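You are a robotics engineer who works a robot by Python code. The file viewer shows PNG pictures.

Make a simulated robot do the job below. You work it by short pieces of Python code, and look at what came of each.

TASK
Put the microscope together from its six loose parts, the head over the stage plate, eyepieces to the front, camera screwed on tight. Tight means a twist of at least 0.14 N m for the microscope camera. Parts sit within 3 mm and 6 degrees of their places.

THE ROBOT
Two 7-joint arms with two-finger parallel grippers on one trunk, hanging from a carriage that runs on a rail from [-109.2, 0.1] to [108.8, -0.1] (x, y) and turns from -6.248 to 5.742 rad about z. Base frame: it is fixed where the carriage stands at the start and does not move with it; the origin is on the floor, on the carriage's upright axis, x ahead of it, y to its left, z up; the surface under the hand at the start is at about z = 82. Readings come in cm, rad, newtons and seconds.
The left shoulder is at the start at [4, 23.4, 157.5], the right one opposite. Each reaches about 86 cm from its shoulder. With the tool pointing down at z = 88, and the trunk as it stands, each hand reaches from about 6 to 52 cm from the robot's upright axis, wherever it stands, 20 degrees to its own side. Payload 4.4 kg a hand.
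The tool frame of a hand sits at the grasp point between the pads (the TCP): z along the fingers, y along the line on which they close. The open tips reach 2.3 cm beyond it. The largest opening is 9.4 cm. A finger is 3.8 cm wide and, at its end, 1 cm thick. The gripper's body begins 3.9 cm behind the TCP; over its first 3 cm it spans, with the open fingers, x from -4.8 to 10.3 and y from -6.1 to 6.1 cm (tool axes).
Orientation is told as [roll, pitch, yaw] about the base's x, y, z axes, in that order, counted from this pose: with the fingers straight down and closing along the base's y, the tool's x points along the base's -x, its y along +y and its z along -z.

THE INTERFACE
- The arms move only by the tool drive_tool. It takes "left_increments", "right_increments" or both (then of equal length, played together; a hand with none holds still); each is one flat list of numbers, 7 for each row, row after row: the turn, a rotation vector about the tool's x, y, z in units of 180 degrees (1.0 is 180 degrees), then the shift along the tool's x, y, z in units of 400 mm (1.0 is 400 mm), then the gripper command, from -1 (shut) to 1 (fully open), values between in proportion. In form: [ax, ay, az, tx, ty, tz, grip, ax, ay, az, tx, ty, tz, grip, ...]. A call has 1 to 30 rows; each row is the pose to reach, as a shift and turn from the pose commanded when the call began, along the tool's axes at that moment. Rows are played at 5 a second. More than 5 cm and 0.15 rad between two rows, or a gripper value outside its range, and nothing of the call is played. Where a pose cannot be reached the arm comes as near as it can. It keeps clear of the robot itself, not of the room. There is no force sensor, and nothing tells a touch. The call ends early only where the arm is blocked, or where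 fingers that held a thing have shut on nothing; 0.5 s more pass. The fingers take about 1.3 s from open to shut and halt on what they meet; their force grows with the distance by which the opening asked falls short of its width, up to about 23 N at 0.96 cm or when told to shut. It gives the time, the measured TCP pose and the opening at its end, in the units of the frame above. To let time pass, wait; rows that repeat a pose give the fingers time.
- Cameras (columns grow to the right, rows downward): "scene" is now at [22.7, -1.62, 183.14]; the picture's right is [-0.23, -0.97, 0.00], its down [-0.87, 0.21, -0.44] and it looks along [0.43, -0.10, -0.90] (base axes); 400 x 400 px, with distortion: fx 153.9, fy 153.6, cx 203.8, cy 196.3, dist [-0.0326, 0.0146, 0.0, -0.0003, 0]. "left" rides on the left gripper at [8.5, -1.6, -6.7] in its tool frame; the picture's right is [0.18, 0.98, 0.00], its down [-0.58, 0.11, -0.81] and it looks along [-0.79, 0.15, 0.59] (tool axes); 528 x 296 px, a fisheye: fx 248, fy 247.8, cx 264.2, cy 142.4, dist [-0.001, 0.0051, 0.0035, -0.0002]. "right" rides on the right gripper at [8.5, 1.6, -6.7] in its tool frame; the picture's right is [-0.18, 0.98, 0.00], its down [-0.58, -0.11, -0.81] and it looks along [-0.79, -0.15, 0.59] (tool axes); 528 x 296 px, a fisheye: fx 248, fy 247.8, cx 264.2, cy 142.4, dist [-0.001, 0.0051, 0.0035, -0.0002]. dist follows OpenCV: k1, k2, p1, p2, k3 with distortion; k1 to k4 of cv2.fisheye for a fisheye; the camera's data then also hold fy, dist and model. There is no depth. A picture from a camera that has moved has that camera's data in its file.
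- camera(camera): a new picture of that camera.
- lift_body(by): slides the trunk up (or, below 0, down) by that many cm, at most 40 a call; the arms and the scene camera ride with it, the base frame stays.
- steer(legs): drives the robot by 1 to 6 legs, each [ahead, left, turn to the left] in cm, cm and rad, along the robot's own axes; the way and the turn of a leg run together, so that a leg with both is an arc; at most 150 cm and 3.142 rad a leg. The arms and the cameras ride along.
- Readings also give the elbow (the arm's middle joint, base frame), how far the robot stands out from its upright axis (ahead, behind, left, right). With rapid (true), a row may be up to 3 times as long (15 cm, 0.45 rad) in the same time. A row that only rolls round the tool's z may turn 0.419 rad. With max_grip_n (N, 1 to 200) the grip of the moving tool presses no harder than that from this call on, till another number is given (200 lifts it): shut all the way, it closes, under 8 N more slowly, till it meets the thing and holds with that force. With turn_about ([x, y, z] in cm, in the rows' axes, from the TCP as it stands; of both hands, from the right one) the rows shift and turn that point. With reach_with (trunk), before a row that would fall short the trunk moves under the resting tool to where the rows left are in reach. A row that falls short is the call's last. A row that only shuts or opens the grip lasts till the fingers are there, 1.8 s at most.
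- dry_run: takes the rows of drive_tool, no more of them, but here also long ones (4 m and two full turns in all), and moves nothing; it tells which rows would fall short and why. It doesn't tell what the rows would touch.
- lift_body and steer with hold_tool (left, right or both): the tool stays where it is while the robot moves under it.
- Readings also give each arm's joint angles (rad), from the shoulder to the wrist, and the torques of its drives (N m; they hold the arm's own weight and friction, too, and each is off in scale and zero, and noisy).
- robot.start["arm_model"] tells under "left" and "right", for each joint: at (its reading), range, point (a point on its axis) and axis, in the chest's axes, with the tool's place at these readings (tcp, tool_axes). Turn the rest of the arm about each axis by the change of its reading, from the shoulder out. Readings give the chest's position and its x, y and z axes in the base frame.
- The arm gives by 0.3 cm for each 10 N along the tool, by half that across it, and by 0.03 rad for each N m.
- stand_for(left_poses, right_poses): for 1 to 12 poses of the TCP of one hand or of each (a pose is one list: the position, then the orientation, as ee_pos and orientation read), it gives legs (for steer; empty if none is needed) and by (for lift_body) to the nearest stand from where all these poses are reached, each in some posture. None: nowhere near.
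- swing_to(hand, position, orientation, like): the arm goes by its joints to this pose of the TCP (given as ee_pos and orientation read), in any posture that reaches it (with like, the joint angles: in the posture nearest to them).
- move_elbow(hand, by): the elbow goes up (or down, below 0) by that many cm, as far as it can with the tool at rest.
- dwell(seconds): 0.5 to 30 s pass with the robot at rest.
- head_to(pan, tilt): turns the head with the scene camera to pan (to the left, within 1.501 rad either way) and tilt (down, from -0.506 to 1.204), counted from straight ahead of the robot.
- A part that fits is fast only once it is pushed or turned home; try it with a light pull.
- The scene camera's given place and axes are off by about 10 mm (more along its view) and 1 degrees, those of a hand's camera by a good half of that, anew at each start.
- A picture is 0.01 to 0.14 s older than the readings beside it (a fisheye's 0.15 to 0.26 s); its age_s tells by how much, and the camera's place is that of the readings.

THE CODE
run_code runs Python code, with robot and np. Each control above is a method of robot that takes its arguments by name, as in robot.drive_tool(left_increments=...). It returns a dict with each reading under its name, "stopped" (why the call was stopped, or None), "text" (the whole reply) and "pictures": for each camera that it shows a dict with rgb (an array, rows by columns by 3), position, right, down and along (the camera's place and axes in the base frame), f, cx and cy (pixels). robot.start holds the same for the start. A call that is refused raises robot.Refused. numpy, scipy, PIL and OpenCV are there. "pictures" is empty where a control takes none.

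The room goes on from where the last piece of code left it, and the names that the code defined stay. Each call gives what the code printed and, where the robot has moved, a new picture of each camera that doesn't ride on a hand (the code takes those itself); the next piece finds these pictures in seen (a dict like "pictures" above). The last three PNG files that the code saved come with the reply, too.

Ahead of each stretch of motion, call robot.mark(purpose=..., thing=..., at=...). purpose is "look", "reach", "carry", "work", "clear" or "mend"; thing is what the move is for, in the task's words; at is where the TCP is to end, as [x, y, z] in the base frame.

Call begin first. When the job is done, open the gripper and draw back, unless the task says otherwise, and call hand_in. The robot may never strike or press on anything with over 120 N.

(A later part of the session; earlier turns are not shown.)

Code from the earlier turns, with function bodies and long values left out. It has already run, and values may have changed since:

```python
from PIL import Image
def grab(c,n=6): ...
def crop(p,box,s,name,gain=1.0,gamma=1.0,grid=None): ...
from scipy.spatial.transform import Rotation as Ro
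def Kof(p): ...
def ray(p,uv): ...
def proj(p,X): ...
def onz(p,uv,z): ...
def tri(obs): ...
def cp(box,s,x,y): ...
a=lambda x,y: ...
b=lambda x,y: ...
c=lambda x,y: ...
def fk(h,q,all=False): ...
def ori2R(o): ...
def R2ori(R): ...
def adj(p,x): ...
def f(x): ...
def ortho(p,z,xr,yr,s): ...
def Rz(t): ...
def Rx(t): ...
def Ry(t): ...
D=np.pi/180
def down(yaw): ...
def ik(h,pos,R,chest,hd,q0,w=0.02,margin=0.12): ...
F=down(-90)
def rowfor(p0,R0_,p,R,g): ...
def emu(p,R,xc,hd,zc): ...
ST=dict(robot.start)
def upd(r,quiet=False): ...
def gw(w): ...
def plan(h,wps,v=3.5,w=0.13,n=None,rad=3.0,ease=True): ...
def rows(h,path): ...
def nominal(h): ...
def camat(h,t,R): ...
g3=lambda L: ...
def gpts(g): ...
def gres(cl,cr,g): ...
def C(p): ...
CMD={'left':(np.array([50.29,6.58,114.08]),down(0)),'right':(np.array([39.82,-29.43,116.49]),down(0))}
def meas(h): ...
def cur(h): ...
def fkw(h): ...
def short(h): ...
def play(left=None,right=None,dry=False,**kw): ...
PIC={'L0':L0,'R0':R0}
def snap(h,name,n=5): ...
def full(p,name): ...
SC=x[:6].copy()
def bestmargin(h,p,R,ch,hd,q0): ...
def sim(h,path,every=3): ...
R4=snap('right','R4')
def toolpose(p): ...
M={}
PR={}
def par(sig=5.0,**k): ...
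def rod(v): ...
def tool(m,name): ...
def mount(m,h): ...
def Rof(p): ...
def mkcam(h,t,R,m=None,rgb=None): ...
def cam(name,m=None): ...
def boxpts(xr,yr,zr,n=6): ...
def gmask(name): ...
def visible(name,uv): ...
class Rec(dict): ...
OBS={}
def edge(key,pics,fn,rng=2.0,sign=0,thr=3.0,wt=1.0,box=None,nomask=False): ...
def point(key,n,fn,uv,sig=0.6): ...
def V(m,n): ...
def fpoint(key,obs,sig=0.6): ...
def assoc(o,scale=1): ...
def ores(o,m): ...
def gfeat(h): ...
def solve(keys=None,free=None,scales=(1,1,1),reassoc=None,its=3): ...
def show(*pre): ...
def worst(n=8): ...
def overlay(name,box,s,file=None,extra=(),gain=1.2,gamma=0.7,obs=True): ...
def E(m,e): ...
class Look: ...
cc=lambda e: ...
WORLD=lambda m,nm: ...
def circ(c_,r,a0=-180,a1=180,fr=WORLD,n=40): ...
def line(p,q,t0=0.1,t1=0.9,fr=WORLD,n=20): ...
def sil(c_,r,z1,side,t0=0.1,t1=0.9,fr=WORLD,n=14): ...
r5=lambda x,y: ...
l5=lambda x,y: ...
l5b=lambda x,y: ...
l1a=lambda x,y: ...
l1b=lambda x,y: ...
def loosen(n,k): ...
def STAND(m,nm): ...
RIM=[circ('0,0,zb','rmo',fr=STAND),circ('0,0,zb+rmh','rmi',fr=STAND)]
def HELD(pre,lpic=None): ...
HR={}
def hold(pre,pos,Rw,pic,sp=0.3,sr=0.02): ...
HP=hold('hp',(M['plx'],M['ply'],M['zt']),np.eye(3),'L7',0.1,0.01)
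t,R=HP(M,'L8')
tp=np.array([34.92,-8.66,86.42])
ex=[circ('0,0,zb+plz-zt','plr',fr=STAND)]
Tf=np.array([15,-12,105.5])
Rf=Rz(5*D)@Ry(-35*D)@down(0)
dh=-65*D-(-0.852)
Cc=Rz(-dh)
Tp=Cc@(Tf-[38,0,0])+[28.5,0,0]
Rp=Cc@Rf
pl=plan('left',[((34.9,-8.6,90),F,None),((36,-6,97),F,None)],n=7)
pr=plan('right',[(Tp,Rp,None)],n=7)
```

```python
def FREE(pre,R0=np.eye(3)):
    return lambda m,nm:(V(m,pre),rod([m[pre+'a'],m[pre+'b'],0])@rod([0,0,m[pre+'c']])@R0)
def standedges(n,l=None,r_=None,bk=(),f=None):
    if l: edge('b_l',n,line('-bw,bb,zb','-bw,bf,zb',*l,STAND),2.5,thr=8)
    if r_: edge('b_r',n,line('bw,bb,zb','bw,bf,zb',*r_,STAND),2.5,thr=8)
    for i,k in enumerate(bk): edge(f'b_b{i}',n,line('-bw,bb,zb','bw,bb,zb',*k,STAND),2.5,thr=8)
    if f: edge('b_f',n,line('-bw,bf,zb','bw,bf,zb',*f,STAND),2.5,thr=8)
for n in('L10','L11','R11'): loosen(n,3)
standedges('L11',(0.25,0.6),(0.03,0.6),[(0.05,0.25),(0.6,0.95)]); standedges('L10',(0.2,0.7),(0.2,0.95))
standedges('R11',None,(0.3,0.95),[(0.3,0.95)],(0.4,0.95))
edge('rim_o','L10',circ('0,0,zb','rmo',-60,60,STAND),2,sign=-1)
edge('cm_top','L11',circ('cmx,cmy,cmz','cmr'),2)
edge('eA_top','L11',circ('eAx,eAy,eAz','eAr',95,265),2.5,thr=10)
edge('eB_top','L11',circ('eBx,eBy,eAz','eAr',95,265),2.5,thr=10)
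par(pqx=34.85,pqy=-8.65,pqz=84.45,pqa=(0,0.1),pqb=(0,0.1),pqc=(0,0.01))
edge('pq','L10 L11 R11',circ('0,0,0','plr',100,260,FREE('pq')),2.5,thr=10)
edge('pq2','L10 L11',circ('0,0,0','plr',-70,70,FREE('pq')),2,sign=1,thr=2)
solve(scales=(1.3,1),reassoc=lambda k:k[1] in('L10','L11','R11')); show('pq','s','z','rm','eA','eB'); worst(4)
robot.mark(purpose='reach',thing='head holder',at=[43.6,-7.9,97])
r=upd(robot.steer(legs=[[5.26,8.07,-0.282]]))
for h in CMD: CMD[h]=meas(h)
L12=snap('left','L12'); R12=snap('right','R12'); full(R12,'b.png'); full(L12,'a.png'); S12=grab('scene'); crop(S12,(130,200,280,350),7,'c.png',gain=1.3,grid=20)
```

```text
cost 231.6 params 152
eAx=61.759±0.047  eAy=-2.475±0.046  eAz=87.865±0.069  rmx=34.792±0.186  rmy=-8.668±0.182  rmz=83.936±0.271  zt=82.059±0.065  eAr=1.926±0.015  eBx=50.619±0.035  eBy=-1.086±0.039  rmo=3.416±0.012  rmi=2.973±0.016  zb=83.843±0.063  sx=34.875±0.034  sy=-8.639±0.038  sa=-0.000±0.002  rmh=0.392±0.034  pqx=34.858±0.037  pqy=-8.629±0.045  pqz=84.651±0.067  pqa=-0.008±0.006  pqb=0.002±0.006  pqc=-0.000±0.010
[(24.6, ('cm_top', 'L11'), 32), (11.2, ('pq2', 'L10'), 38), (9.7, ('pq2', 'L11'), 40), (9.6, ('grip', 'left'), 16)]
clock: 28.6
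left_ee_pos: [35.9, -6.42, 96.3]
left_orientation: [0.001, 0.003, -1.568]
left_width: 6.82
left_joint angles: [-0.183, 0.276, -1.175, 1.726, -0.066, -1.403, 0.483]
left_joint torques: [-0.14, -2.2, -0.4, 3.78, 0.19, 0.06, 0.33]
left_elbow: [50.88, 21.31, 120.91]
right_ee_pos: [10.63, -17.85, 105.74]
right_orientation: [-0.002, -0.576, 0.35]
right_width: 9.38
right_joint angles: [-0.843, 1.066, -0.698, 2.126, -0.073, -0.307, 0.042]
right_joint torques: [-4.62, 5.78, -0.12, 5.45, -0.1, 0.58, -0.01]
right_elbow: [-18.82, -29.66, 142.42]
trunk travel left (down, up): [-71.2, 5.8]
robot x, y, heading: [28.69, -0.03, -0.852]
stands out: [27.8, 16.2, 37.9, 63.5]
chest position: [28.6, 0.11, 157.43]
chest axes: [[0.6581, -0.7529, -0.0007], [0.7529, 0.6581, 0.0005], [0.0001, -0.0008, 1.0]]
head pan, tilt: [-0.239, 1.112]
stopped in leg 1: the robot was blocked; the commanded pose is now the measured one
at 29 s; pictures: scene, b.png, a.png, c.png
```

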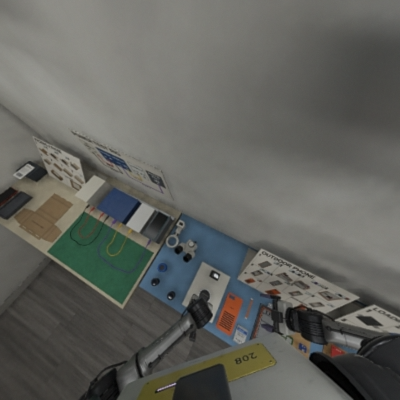

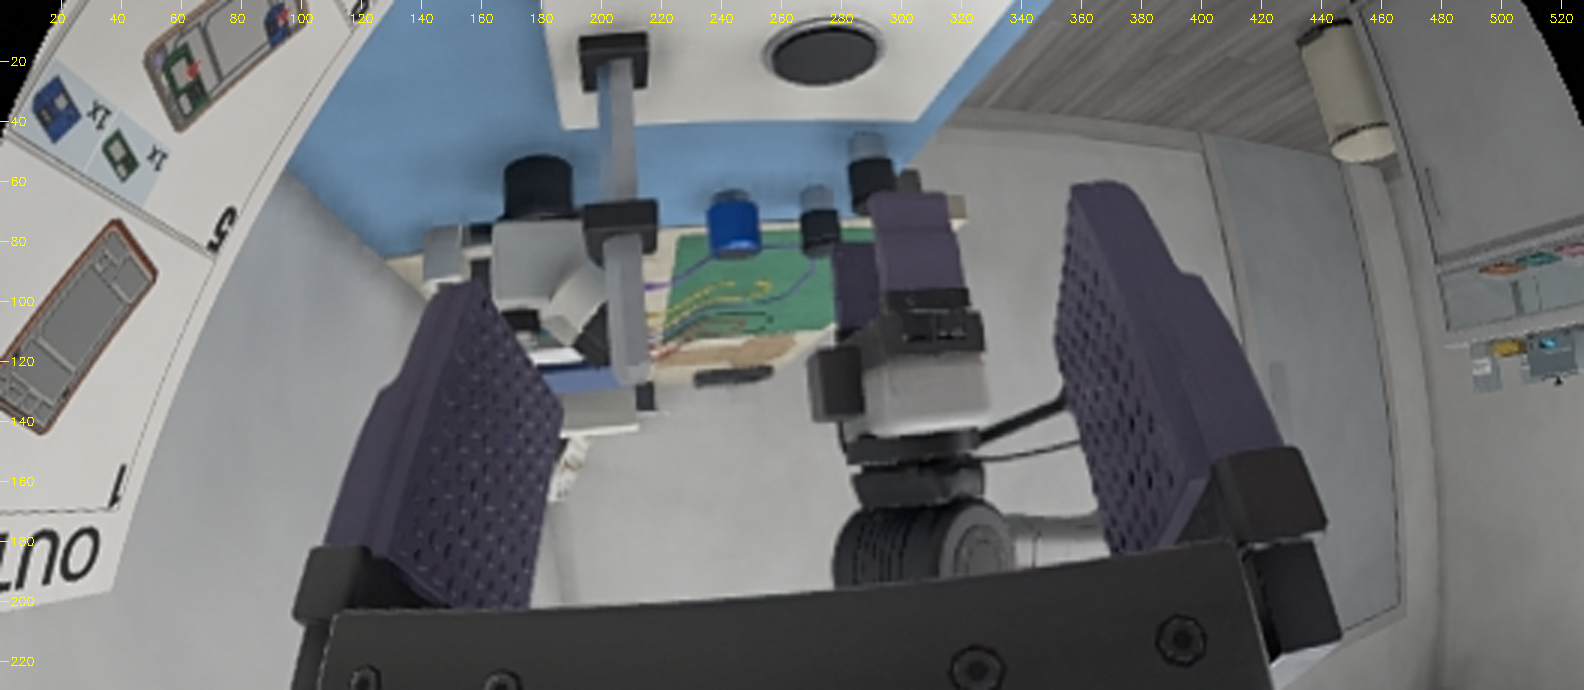

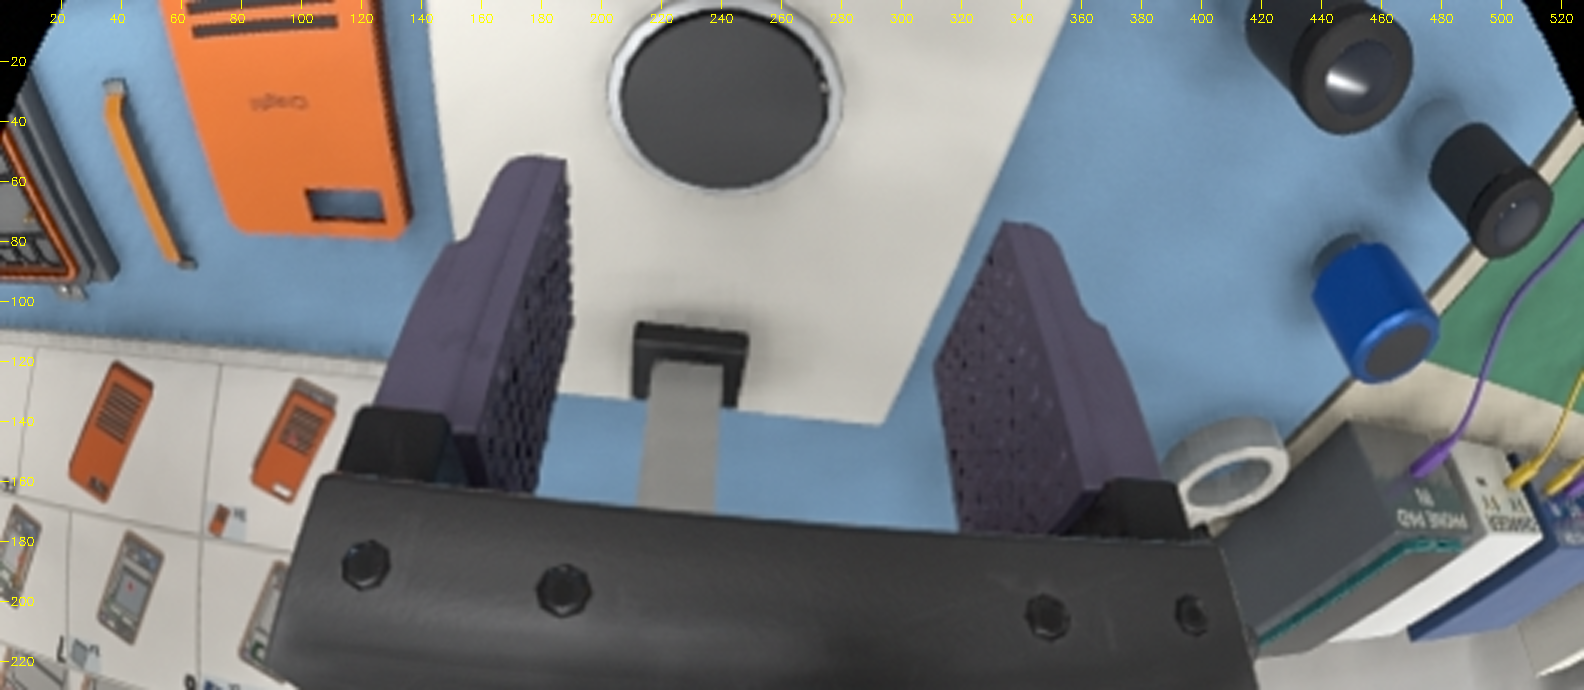

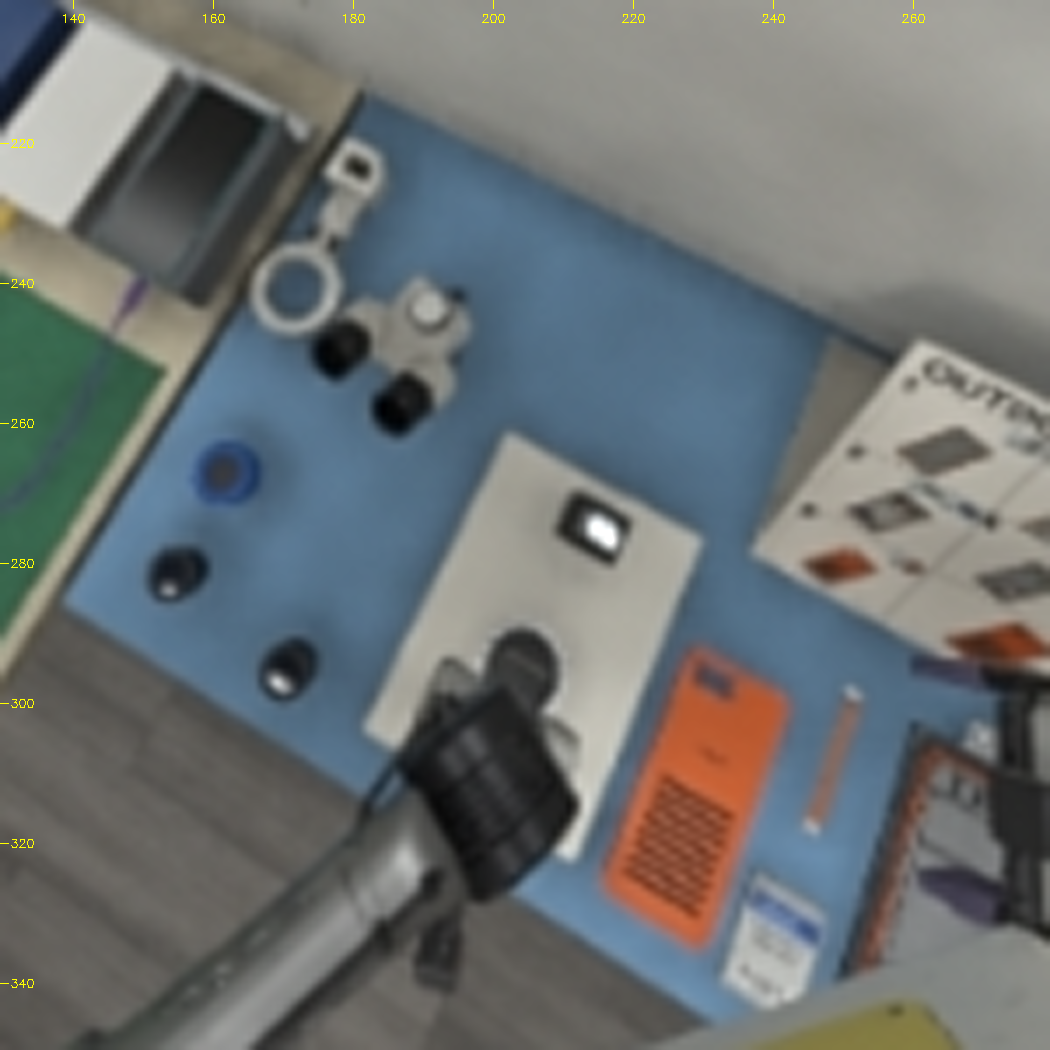

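```python
robot.mark(purpose='mend',thing='blocked carriage',at=[32,-6,96.3])
r=upd(robot.steer(legs=[[-2.7,-2.95,0.04]]))
for h in CMD: CMD[h]=meas(h)
if not r['stopped']:
    robot.mark(purpose='look',thing='what blocked the carriage',at=list(map(float,ST['left_ee_pos'])))
    r=upd(robot.head_to(pan=0.5,tilt=-0.5),True)
    S13=grab('scene'); crop(S13,(0,0,400,400),3,'c.png',gain=1.1,grid=20); print({k:v for k,v in S13.items() if k!='rgb'})
```

```text
clock: 29.9
left_ee_pos: [32.24, -6.16, 96.42]
left_orientation: [-0.001, 0.0, -1.529]
left_width: 6.82
left_joint angles: [-0.183, 0.276, -1.175, 1.728, -0.066, -1.405, 0.483]
left_joint torques: [-0.84, -2.21, -0.07, 3.49, 0.25, 0.03, 0.28]
left_elbow: [45.77, 22.25, 121.02]
right_ee_pos: [7.5, -18.67, 105.78]
right_orientation: [-0.001, -0.575, 0.393]
right_width: 9.38
right_joint angles: [-0.843, 1.066, -0.698, 2.126, -0.073, -0.309, 0.042]
right_joint torques: [-4.92, 6.06, -0.15, 5.15, -0.04, 0.69, 0.02]
right_elbow: [-21.92, -31.54, 142.6]
trunk travel left (down, up): [-71.2, 5.8]
robot x, y, heading: [24.78, -0.06, -0.809]
stands out: [27.8, 16.2, 37.9, 63.5]
chest position: [24.47, -0.04, 157.44]
chest axes: [[0.6881, -0.7257, 0.0], [0.7257, 0.6881, 0.0001], [-0.0001, -0.0001, 1.0]]
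head pan, tilt: [-0.237, 1.112]
{'position': array([ 43.14, -14.12, 198.7 ]), 'right': array([-0.307, -0.952,  0.   ]), 'down': array([ 0.457, -0.147, -0.877]), 'along': array([ 0.835, -0.269,  0.48 ]), 'f': 153.9, 'cx': 203.8, 'cy': 196.3, 'fy': 153.6, 'dist': array([-0.033,  0.015,  0.   , -0.   ,  0.   ]), 'model': 'radial', 'age_s': 0.027}
at 32 s; pictures: scene, c.png
```

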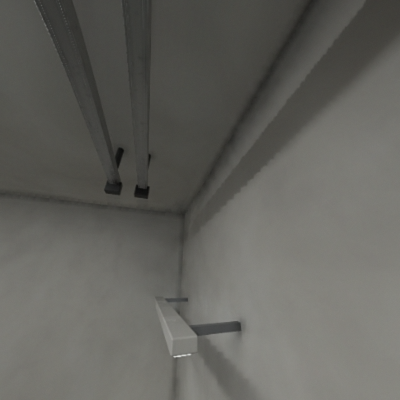

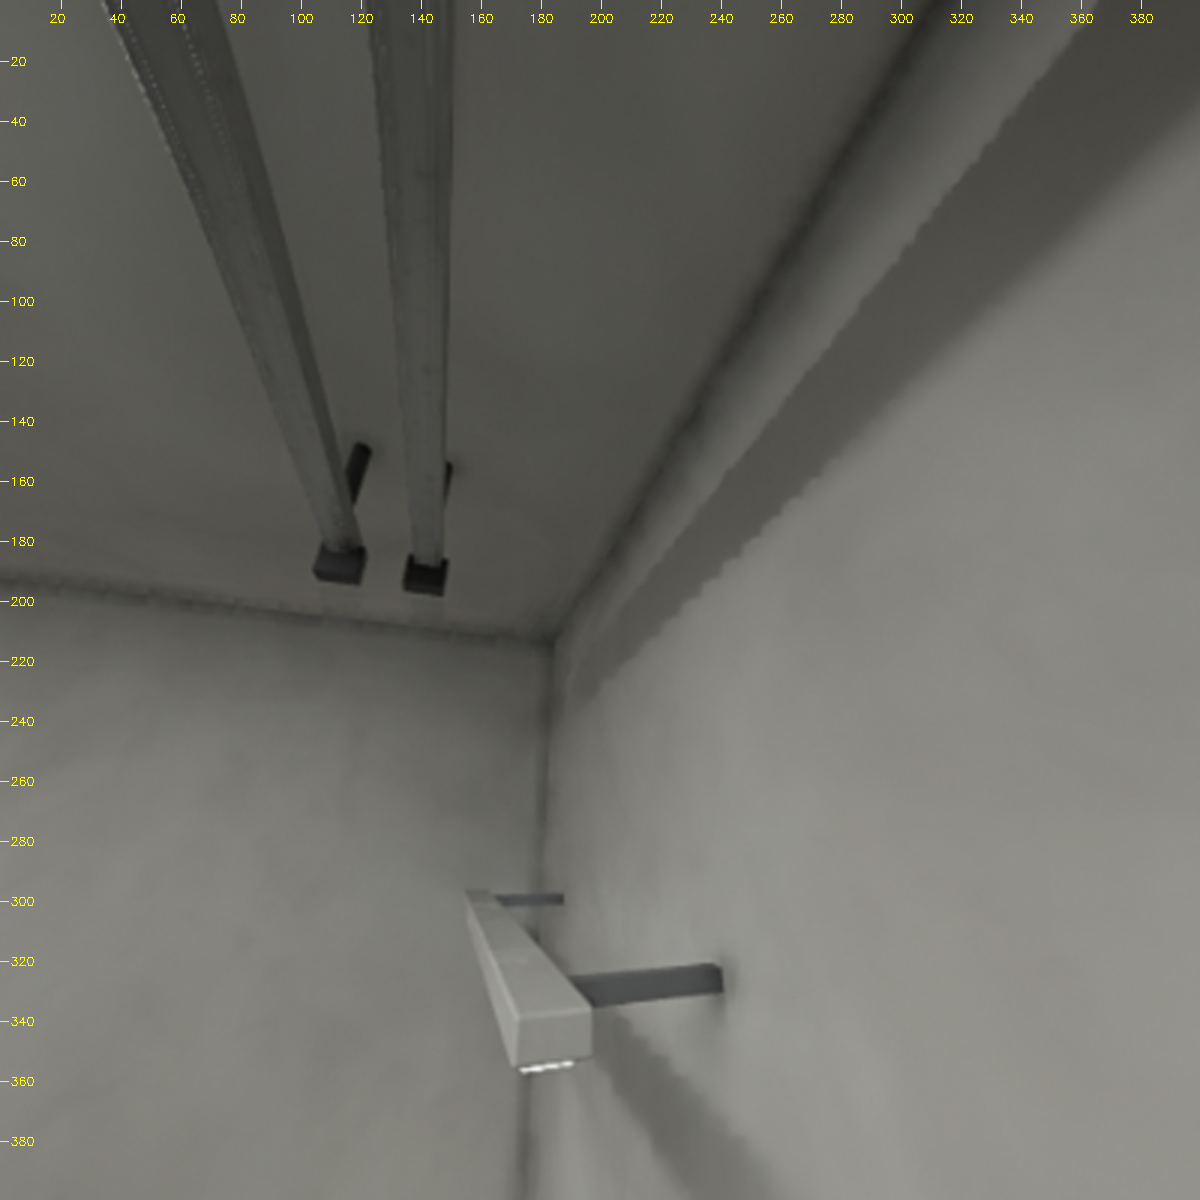

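```python
Sx=adj(S13,SC); o_=Sx['position']
def ony(p,uv,y): d=ray(p,uv); return p['position']+d*(y-p['position'][1])/d[1]
def onx(p,uv,x): d=ray(p,uv); return p['position']+d*(x-p['position'][0])/d[0]
w=ony(Sx,cp((0,0),3,722,982),-45.5); print('bracket at wall',w, ony(Sx,cp((0,0),3,563,900),-45.5))
for q in[(514,1017),(591,1008),(466,891)]: print(onz(Sx,cp((0,0),3,*q),w[2]-1))
r=upd(robot.head_to(pan=0.7,tilt=0.35),True)
S14=grab('scene'); crop(S14,(0,0,400,400),3,'c.png',gain=1.1,grid=20); print({k:v for k,v in S14.items() if k!='rgb'}, ST['chest axes'])
```

```text
bracket at wall [ 97.76  -45.5   185.607] [167.83  -45.5   186.009]
[ 99.111 -24.512 184.607]
[ 98.873 -31.757 184.607]
[213.872 -26.631 184.607]
{'position': array([ 46.17, -12.88, 190.22]), 'right': array([-0.114, -0.994,  0.   ]), 'down': array([-0.34 ,  0.039, -0.94 ]), 'along': array([ 0.934, -0.107, -0.342]), 'f': 153.9, 'cx': 203.8, 'cy': 196.3, 'fy': 153.6, 'dist': array([-0.033,  0.015,  0.   , -0.   ,  0.   ]), 'model': 'radial', 'age_s': 0.034} [[0.6881, -0.7256, 0.0], [0.7256, 0.6881, 0.0], [0.0, 0.0, 1.0]]
at 34 s; pictures: scene, c.png
```

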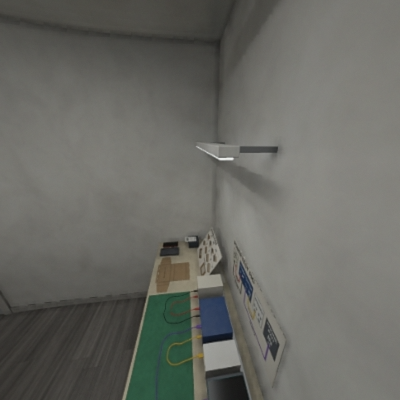

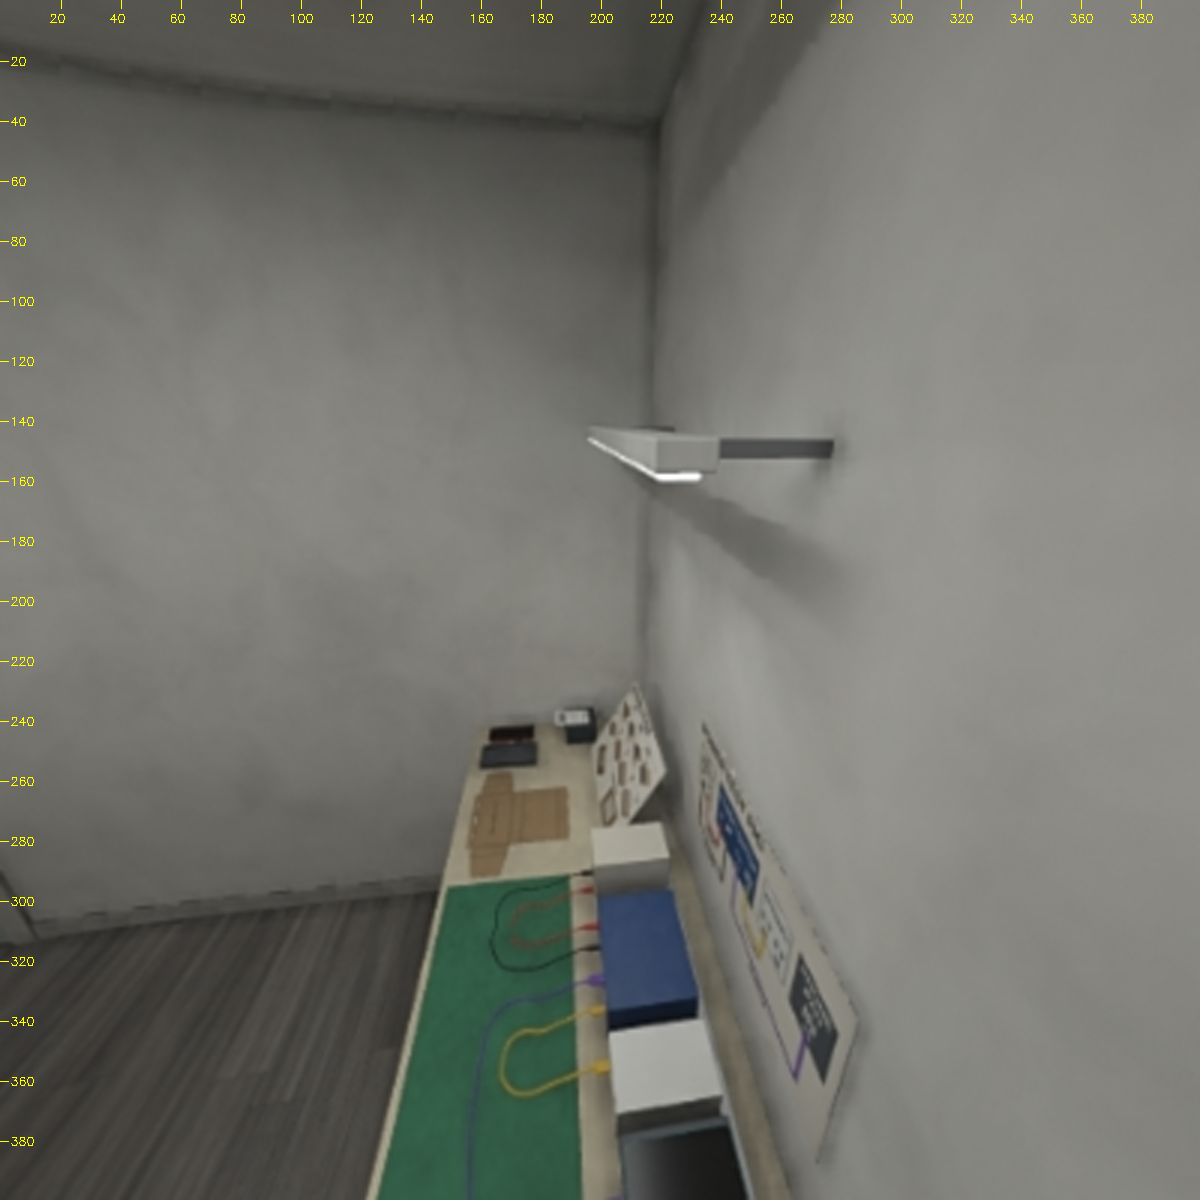

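```python
robot.mark(purpose='look',thing='microscope parts',at=list(map(float,ST['left_ee_pos'])))
r=upd(robot.head_to(pan=0.75,tilt=1.15),True); print(ST['chest axes'],ST['chest position'])
L15=snap('left','L15'); R15=snap('right','R15'); S15=grab('scene'); print(S15['position'])
del OBS[('cm_top','L11')]
par(zr=83.95); PR['rmh']=(0.4,0.3)
edge('rim_o','L1 L3 L5 R5 R6',circ('0,0,zr','rmo',-75,75,STAND),2,sign=-1)
edge('rim_o','L8 L10',circ('0,0,zr','rmo',-60,60,STAND),2,sign=-1)
edge('rim_of','L1 L3 L5 R5 R6',circ('0,0,zr+rmh','rmo',110,250,STAND),1.5,sign=-1,wt=0.5)
edge('rim_i','L1 L3 L5 R5 R6',circ('0,0,zr','rmi',105,255,STAND),2,sign=1)
par(zf=83.95)
edge('f_1','L5 L11 L8',line('-cw,cf,zf','cw,cf,zf',0.15,0.85,fr=STAND),2.5,thr=10)
edge('f_2','R5 R6 R11',line('-cw,cf,zf','-cw,cb,zf',0.15,0.85,fr=STAND),2.5,thr=10)
edge('c_1','R11',line('-cw,cf,czb','-cw,cb,czb',fr=STAND),2.5,thr=10)
solve(scales=(1.2,1)); show('pq','s','z','rm','pl','c','left','right'); worst(6)
overlay('L10',(185,15,340,180),8,'a.png',obs=False,gain=1.8); overlay('L15',(190,0,340,130),8,'b.png',gain=1.2); crop(S15,(150,170,290,320),7,'c.png',gain=1.3,grid=20)
```

```text
[[0.6881, -0.7256, 0.0], [0.7256, 0.6881, 0.0], [0.0, 0.0, 1.0]] [24.44, -0.05, 157.44]
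[ 42.06 -12.07 182.88]
cost 188.9 params 154
left0=0.000±0.001  left1=0.008±0.002  left2=0.011±0.001  left3=0.227±0.020  left4=0.488±0.041  left5=-0.029±0.054  right0=-0.005±0.001  right1=0.008±0.002  right2=0.009±0.001  right3=0.108±0.023  right4=-0.225±0.041  right5=0.091±0.057  cmx=62.403±0.053  cmy=-10.196±0.053  cmz=87.403±0.071  plx=50.171±0.029  ply=-10.305±0.037  plz=82.645±0.065  rmx=34.792±0.186  rmy=-8.668±0.182  rmz=83.936±0.271  plr=2.881±0.008  zt=82.032±0.065  cmr=1.693±0.011  rmo=3.453±0.013  rmi=2.903±0.020  zb=83.761±0.065  sx=34.880±0.034  sy=-8.632±0.038  sa=-0.002±0.002  rmh=0.270±0.042  cw=2.130±0.030  cf=-9.708±0.029  cb=-13.211±0.034  czt=94.801±0.084  czb=93.452±0.061  pqx=34.861±0.036  pqy=-8.618±0.044  pqz=84.620±0.067  pqa=-0.004±0.006  pqb=0.003±0.006  pqc=-0.000±0.010  zr=83.927±0.065  zf=83.996±0.065
[(10.2, ('pq2', 'L10'), 40), (9.3, ('pq2', 'L11'), 40), (8.9, ('grip', 'left'), 16), (6.6, ('b_r', 'R11'), 20), (6.4, ('rim_o', 'L10'), 39), (5.9, ('rim_i', 'R6'), 39)]
at 35 s; pictures: scene, a.png, b.png, c.png
```

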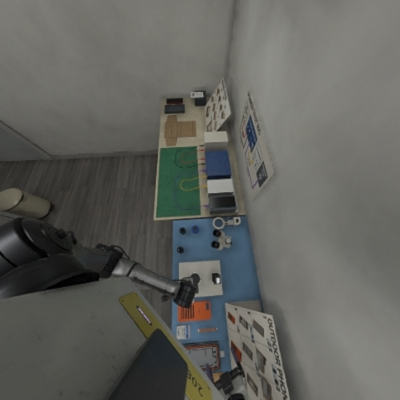

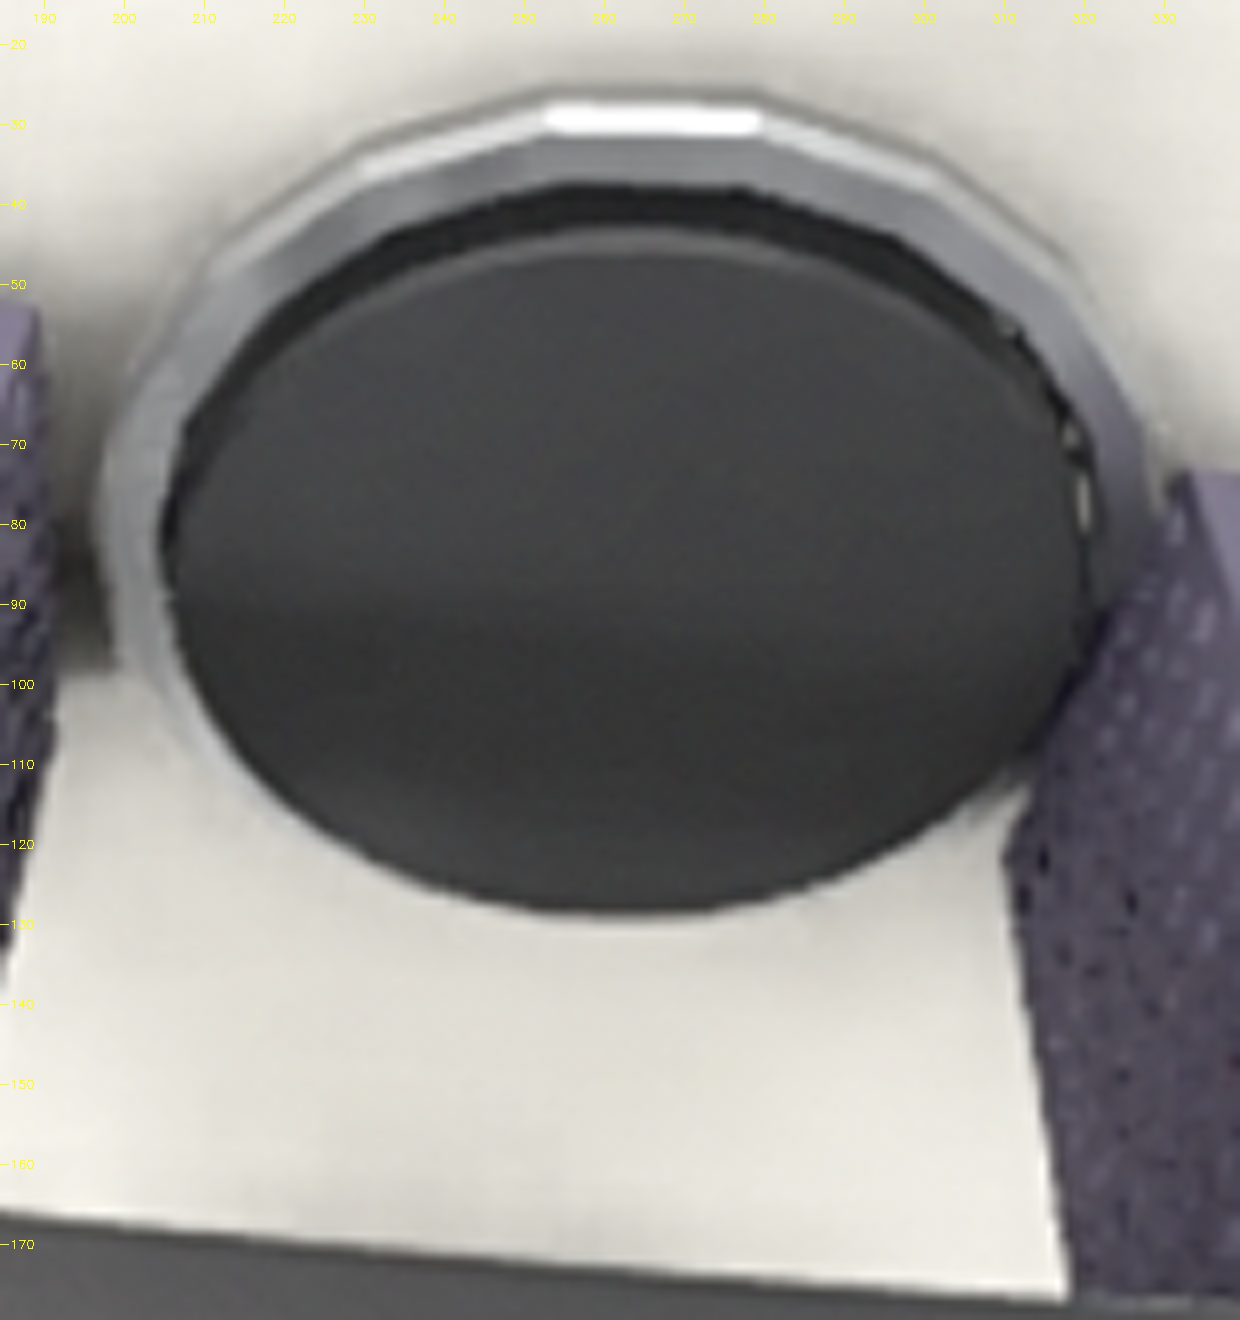

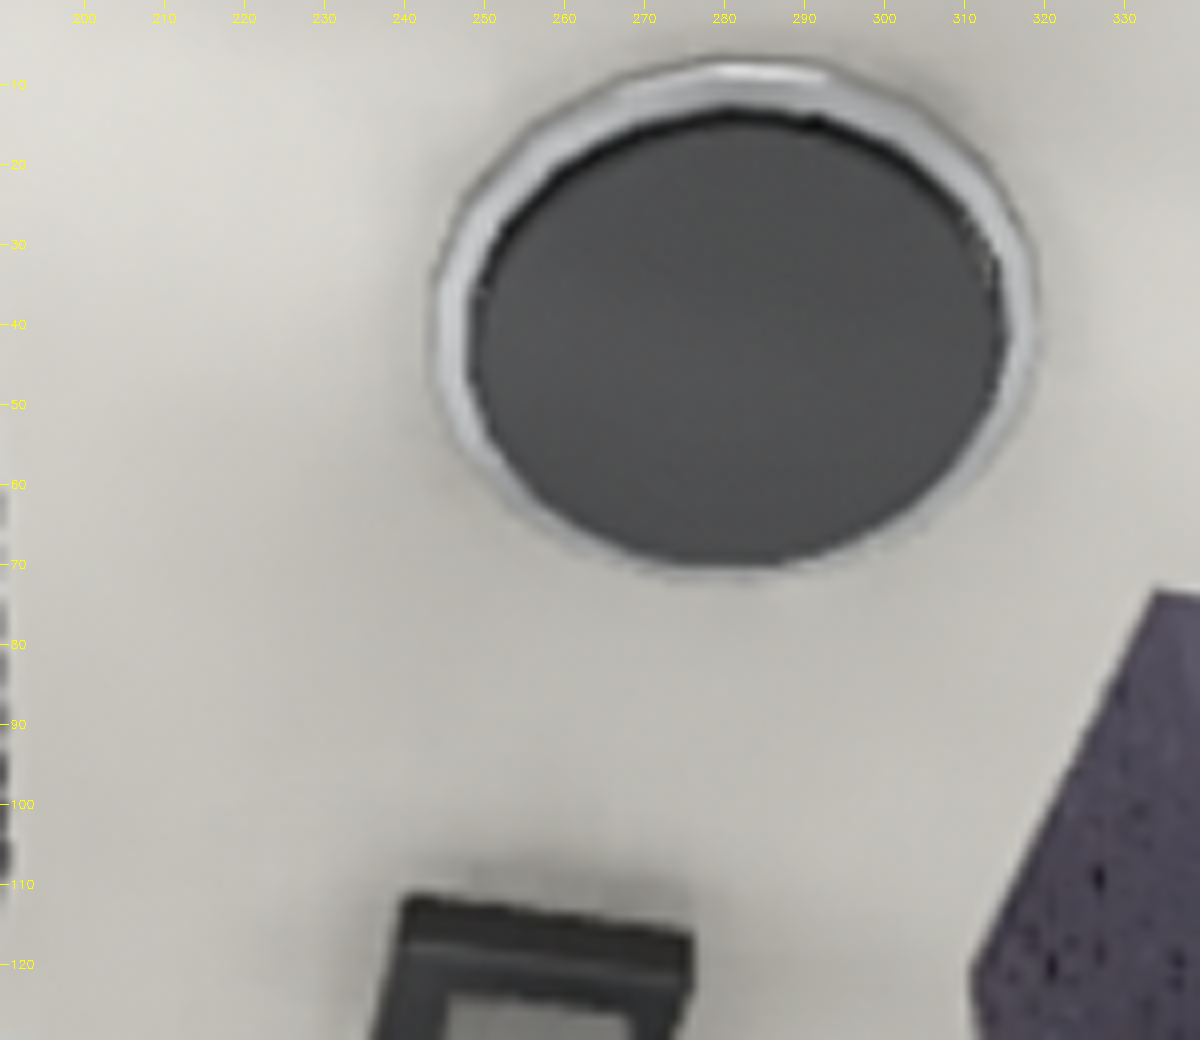

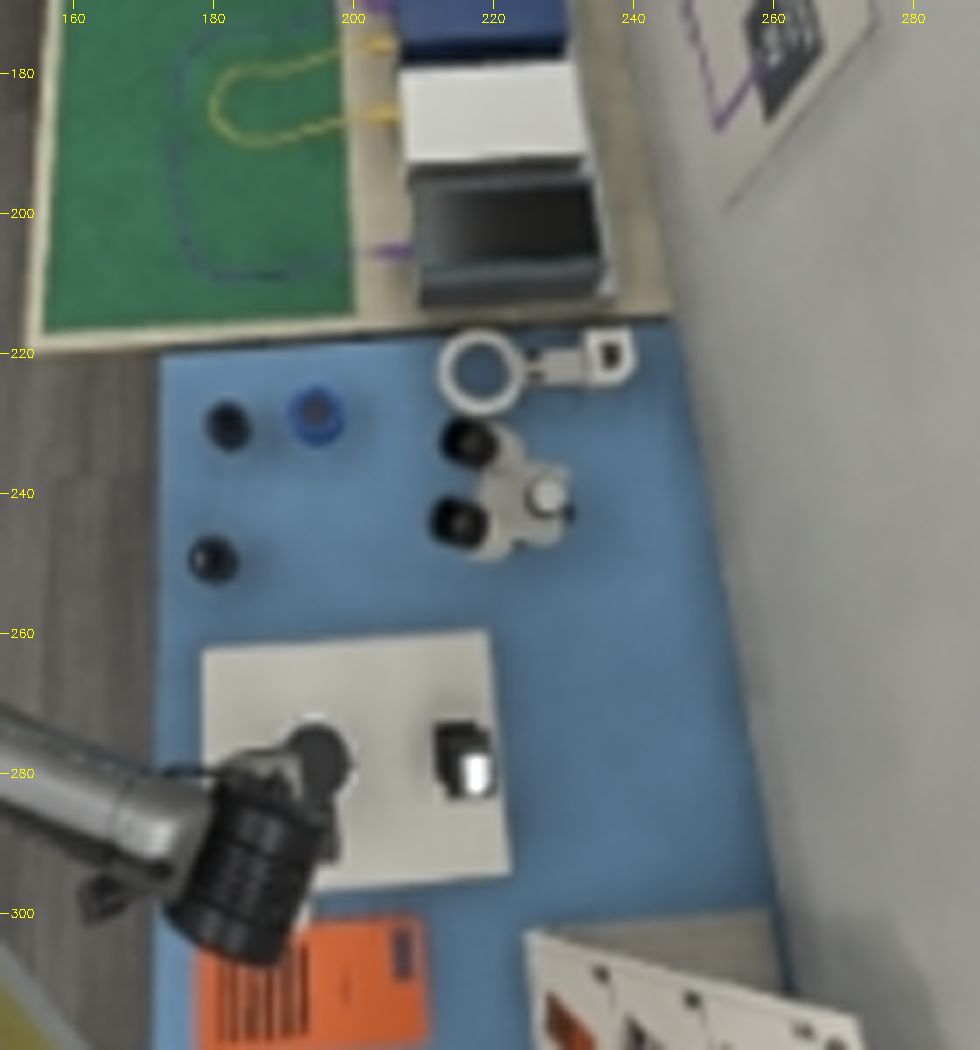

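```python
for h in CMD: CMD[h]=toolpose(PIC['L15' if h=='left' else 'R15'])
Tf=np.array([13.5,-12,105.5]); Rf=Rz(3.5*D)@Ry(-34*D)@down(0)
print(proj(mkcam('right',Tf,Rf),[(34.9,-8.6,84),(34.9,-22,95),(34.9,-22,108),(34.9,-8.6,97),(32,-3,108),(32,1,112),(34.9,-11,113)]))
Rv=Rx(-8*D)@F; Tv=np.array([60,-17,105])
print(proj(mkcam('left',Tv,Rv),[(66,-25.5,84),(66,-37,87),(52.5,-28.5,96),(51.5,-21,96),(57.5,-21.5,96)]))
pl=plan('left',[((42,-8,102),None,None),(Tv,Rv,gw(7.0))],n=11); pr=plan('right',[(Tf,Rf,None)],n=11)
sim('right',pr,5); sim('left',pl,5)
if play(left=pl,right=pr,dry=True):
    robot.mark(purpose='reach',thing='head holder',at=Tv.tolist())
    r=play(left=pl,right=pr)
    L16=snap('left','L16'); R16=snap('right','R16'); full(R16,'b.png'); full(L16,'a.png')
```

```text
[[281.294   0.341]
 [197.054  80.748]
 [205.28  173.312]
 [294.323  80.413]
 [352.272 158.233]
 [384.995 185.973]
 [290.541 202.464]]
[[297.57   27.666]
 [277.916  98.907]
 [169.844 102.79 ]
 [148.12   46.797]
 [220.35   56.594]]
0 [  7.711 -18.32  105.731] [-0.856  1.043 -0.685  2.128 -0.086 -0.32   0.047] 0.001 [-22.079 -30.663 142.138]
5 [ 10.779 -14.97  105.608] [-0.929  0.84  -0.615  2.142 -0.174 -0.404  0.083] 0.0 [-22.571 -23.384 139.631]
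10 [ 13.5 -12.  105.5] [-0.981  0.645 -0.573  2.134 -0.267 -0.448  0.106] 0.0 [-21.816 -16.186 138.055]
0 [33.463 -6.358 97.128] [-0.171  0.297 -1.161  1.765 -0.041 -1.426  0.466] 0.0 [ 46.649  22.53  121.112]
5 [ 47.398 -10.699 102.9  ] [ 0.     0.446 -0.989  1.938  0.228 -1.518  0.3  ] 0.0 [ 55.347  21.504 122.528]
10 [ 60. -17. 105.] [ 0.202  0.497 -0.857  1.801  0.462 -1.411  0.097] 0.001 [ 61.669  17.739 124.493]
dry 11 every row is in reach
MSG ["left joints allow a turn about the tool's z of: [4.189, -2.793]", "right joints allow a turn about the tool's z of: [4.014, -4.538]"]
left t 37.7 pos [ 59.99 -17.08 105.06] ori(deg) [ -0.172  -8.021 -89.897] w 6.82 | meas-cmd [-0.01 -0.08  0.06] [-0.022  0.17   0.079] 
   q [0.19, 0.489, -0.843, 1.801, 0.454, -1.415, 0.089] tau [9.11, 3.65, 4.56, 3.41, 0.21, 0.22, 0.36] elbow [61.45, 17.79, 124.42] chest [24.44, -0.05, 157.44]
right t 37.7 pos [ 13.58 -12.16 105.66] ori(deg) [  0.401 -33.976   3.094] w 9.38 | meas-cmd [ 0.08 -0.16  0.16] [ 0.331  0.043 -0.182] 
   q [-0.976, 0.654, -0.576, 2.138, -0.255, -0.452, 0.106] tau [-8.34, 3.15, -1.03, 5.65, -0.05, 0.66, 0.01] elbow [-21.75, -16.73, 137.81] chest [24.44, -0.05, 157.44]
at 38 s; pictures: scene, b.png, a.png
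```

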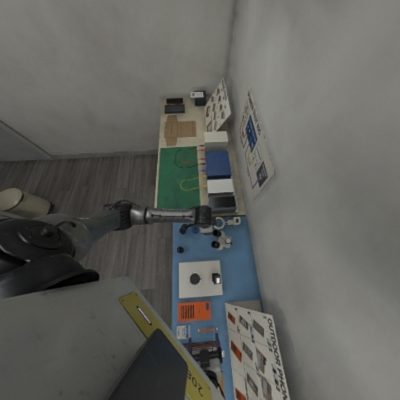

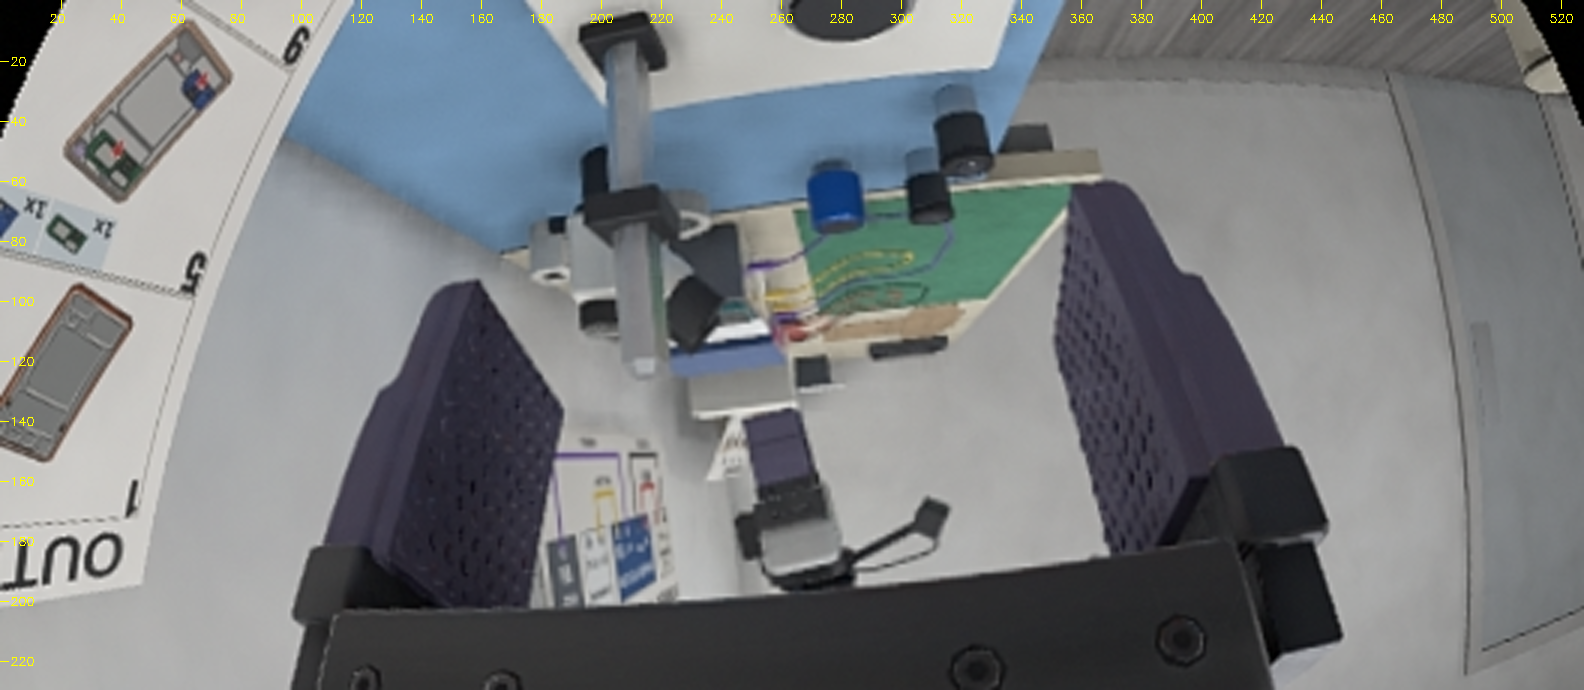

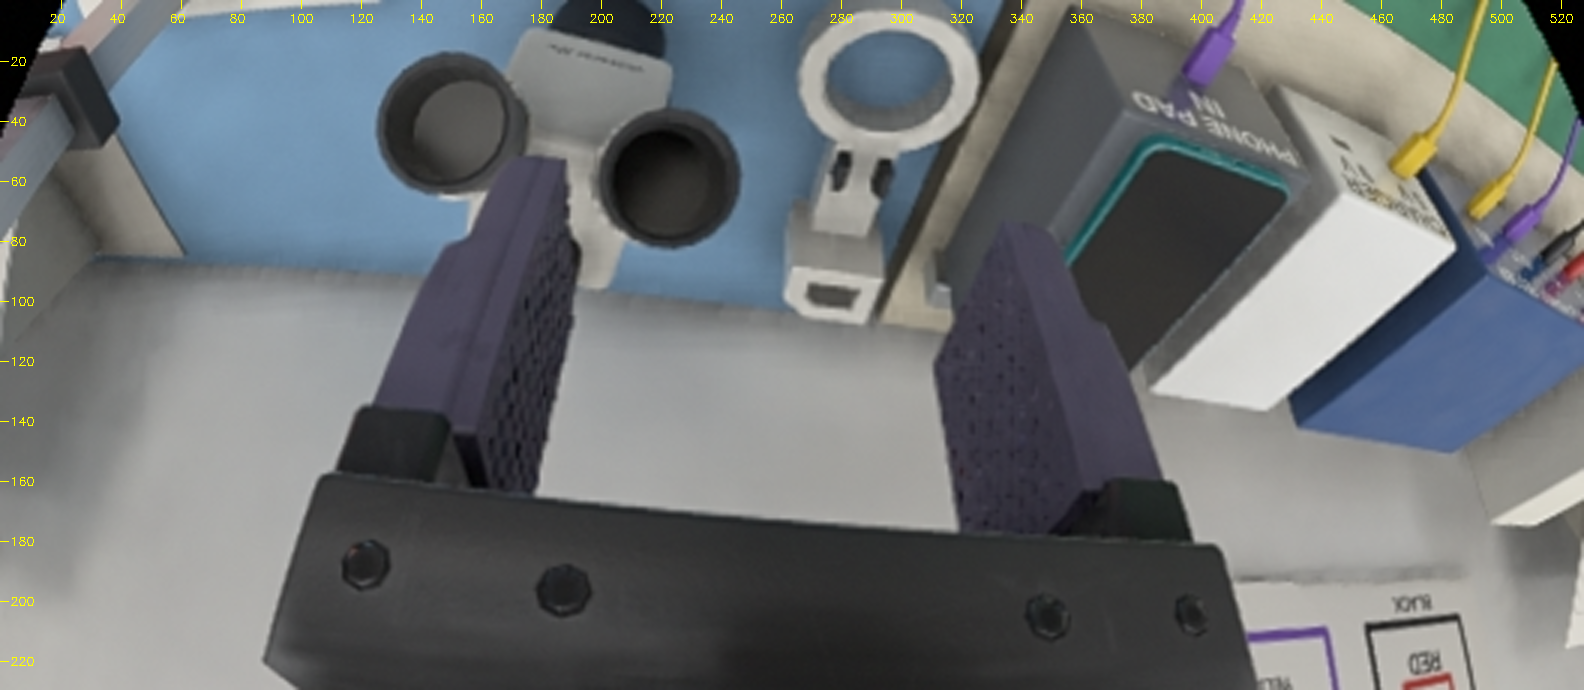

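```python
crop(L16,(115,0,345,120),7,'a.png',gain=1.1,gamma=0.8,grid=10)
crop(R4,(205,0,350,85),10,'b.png',gain=1.4,gamma=0.8,grid=10)
crop(R16,(160,0,345,135),8,'c.png',gain=1.2,gamma=0.8,grid=10)
```

```text
at 38 s; pictures: a.png, b.png, c.png
```

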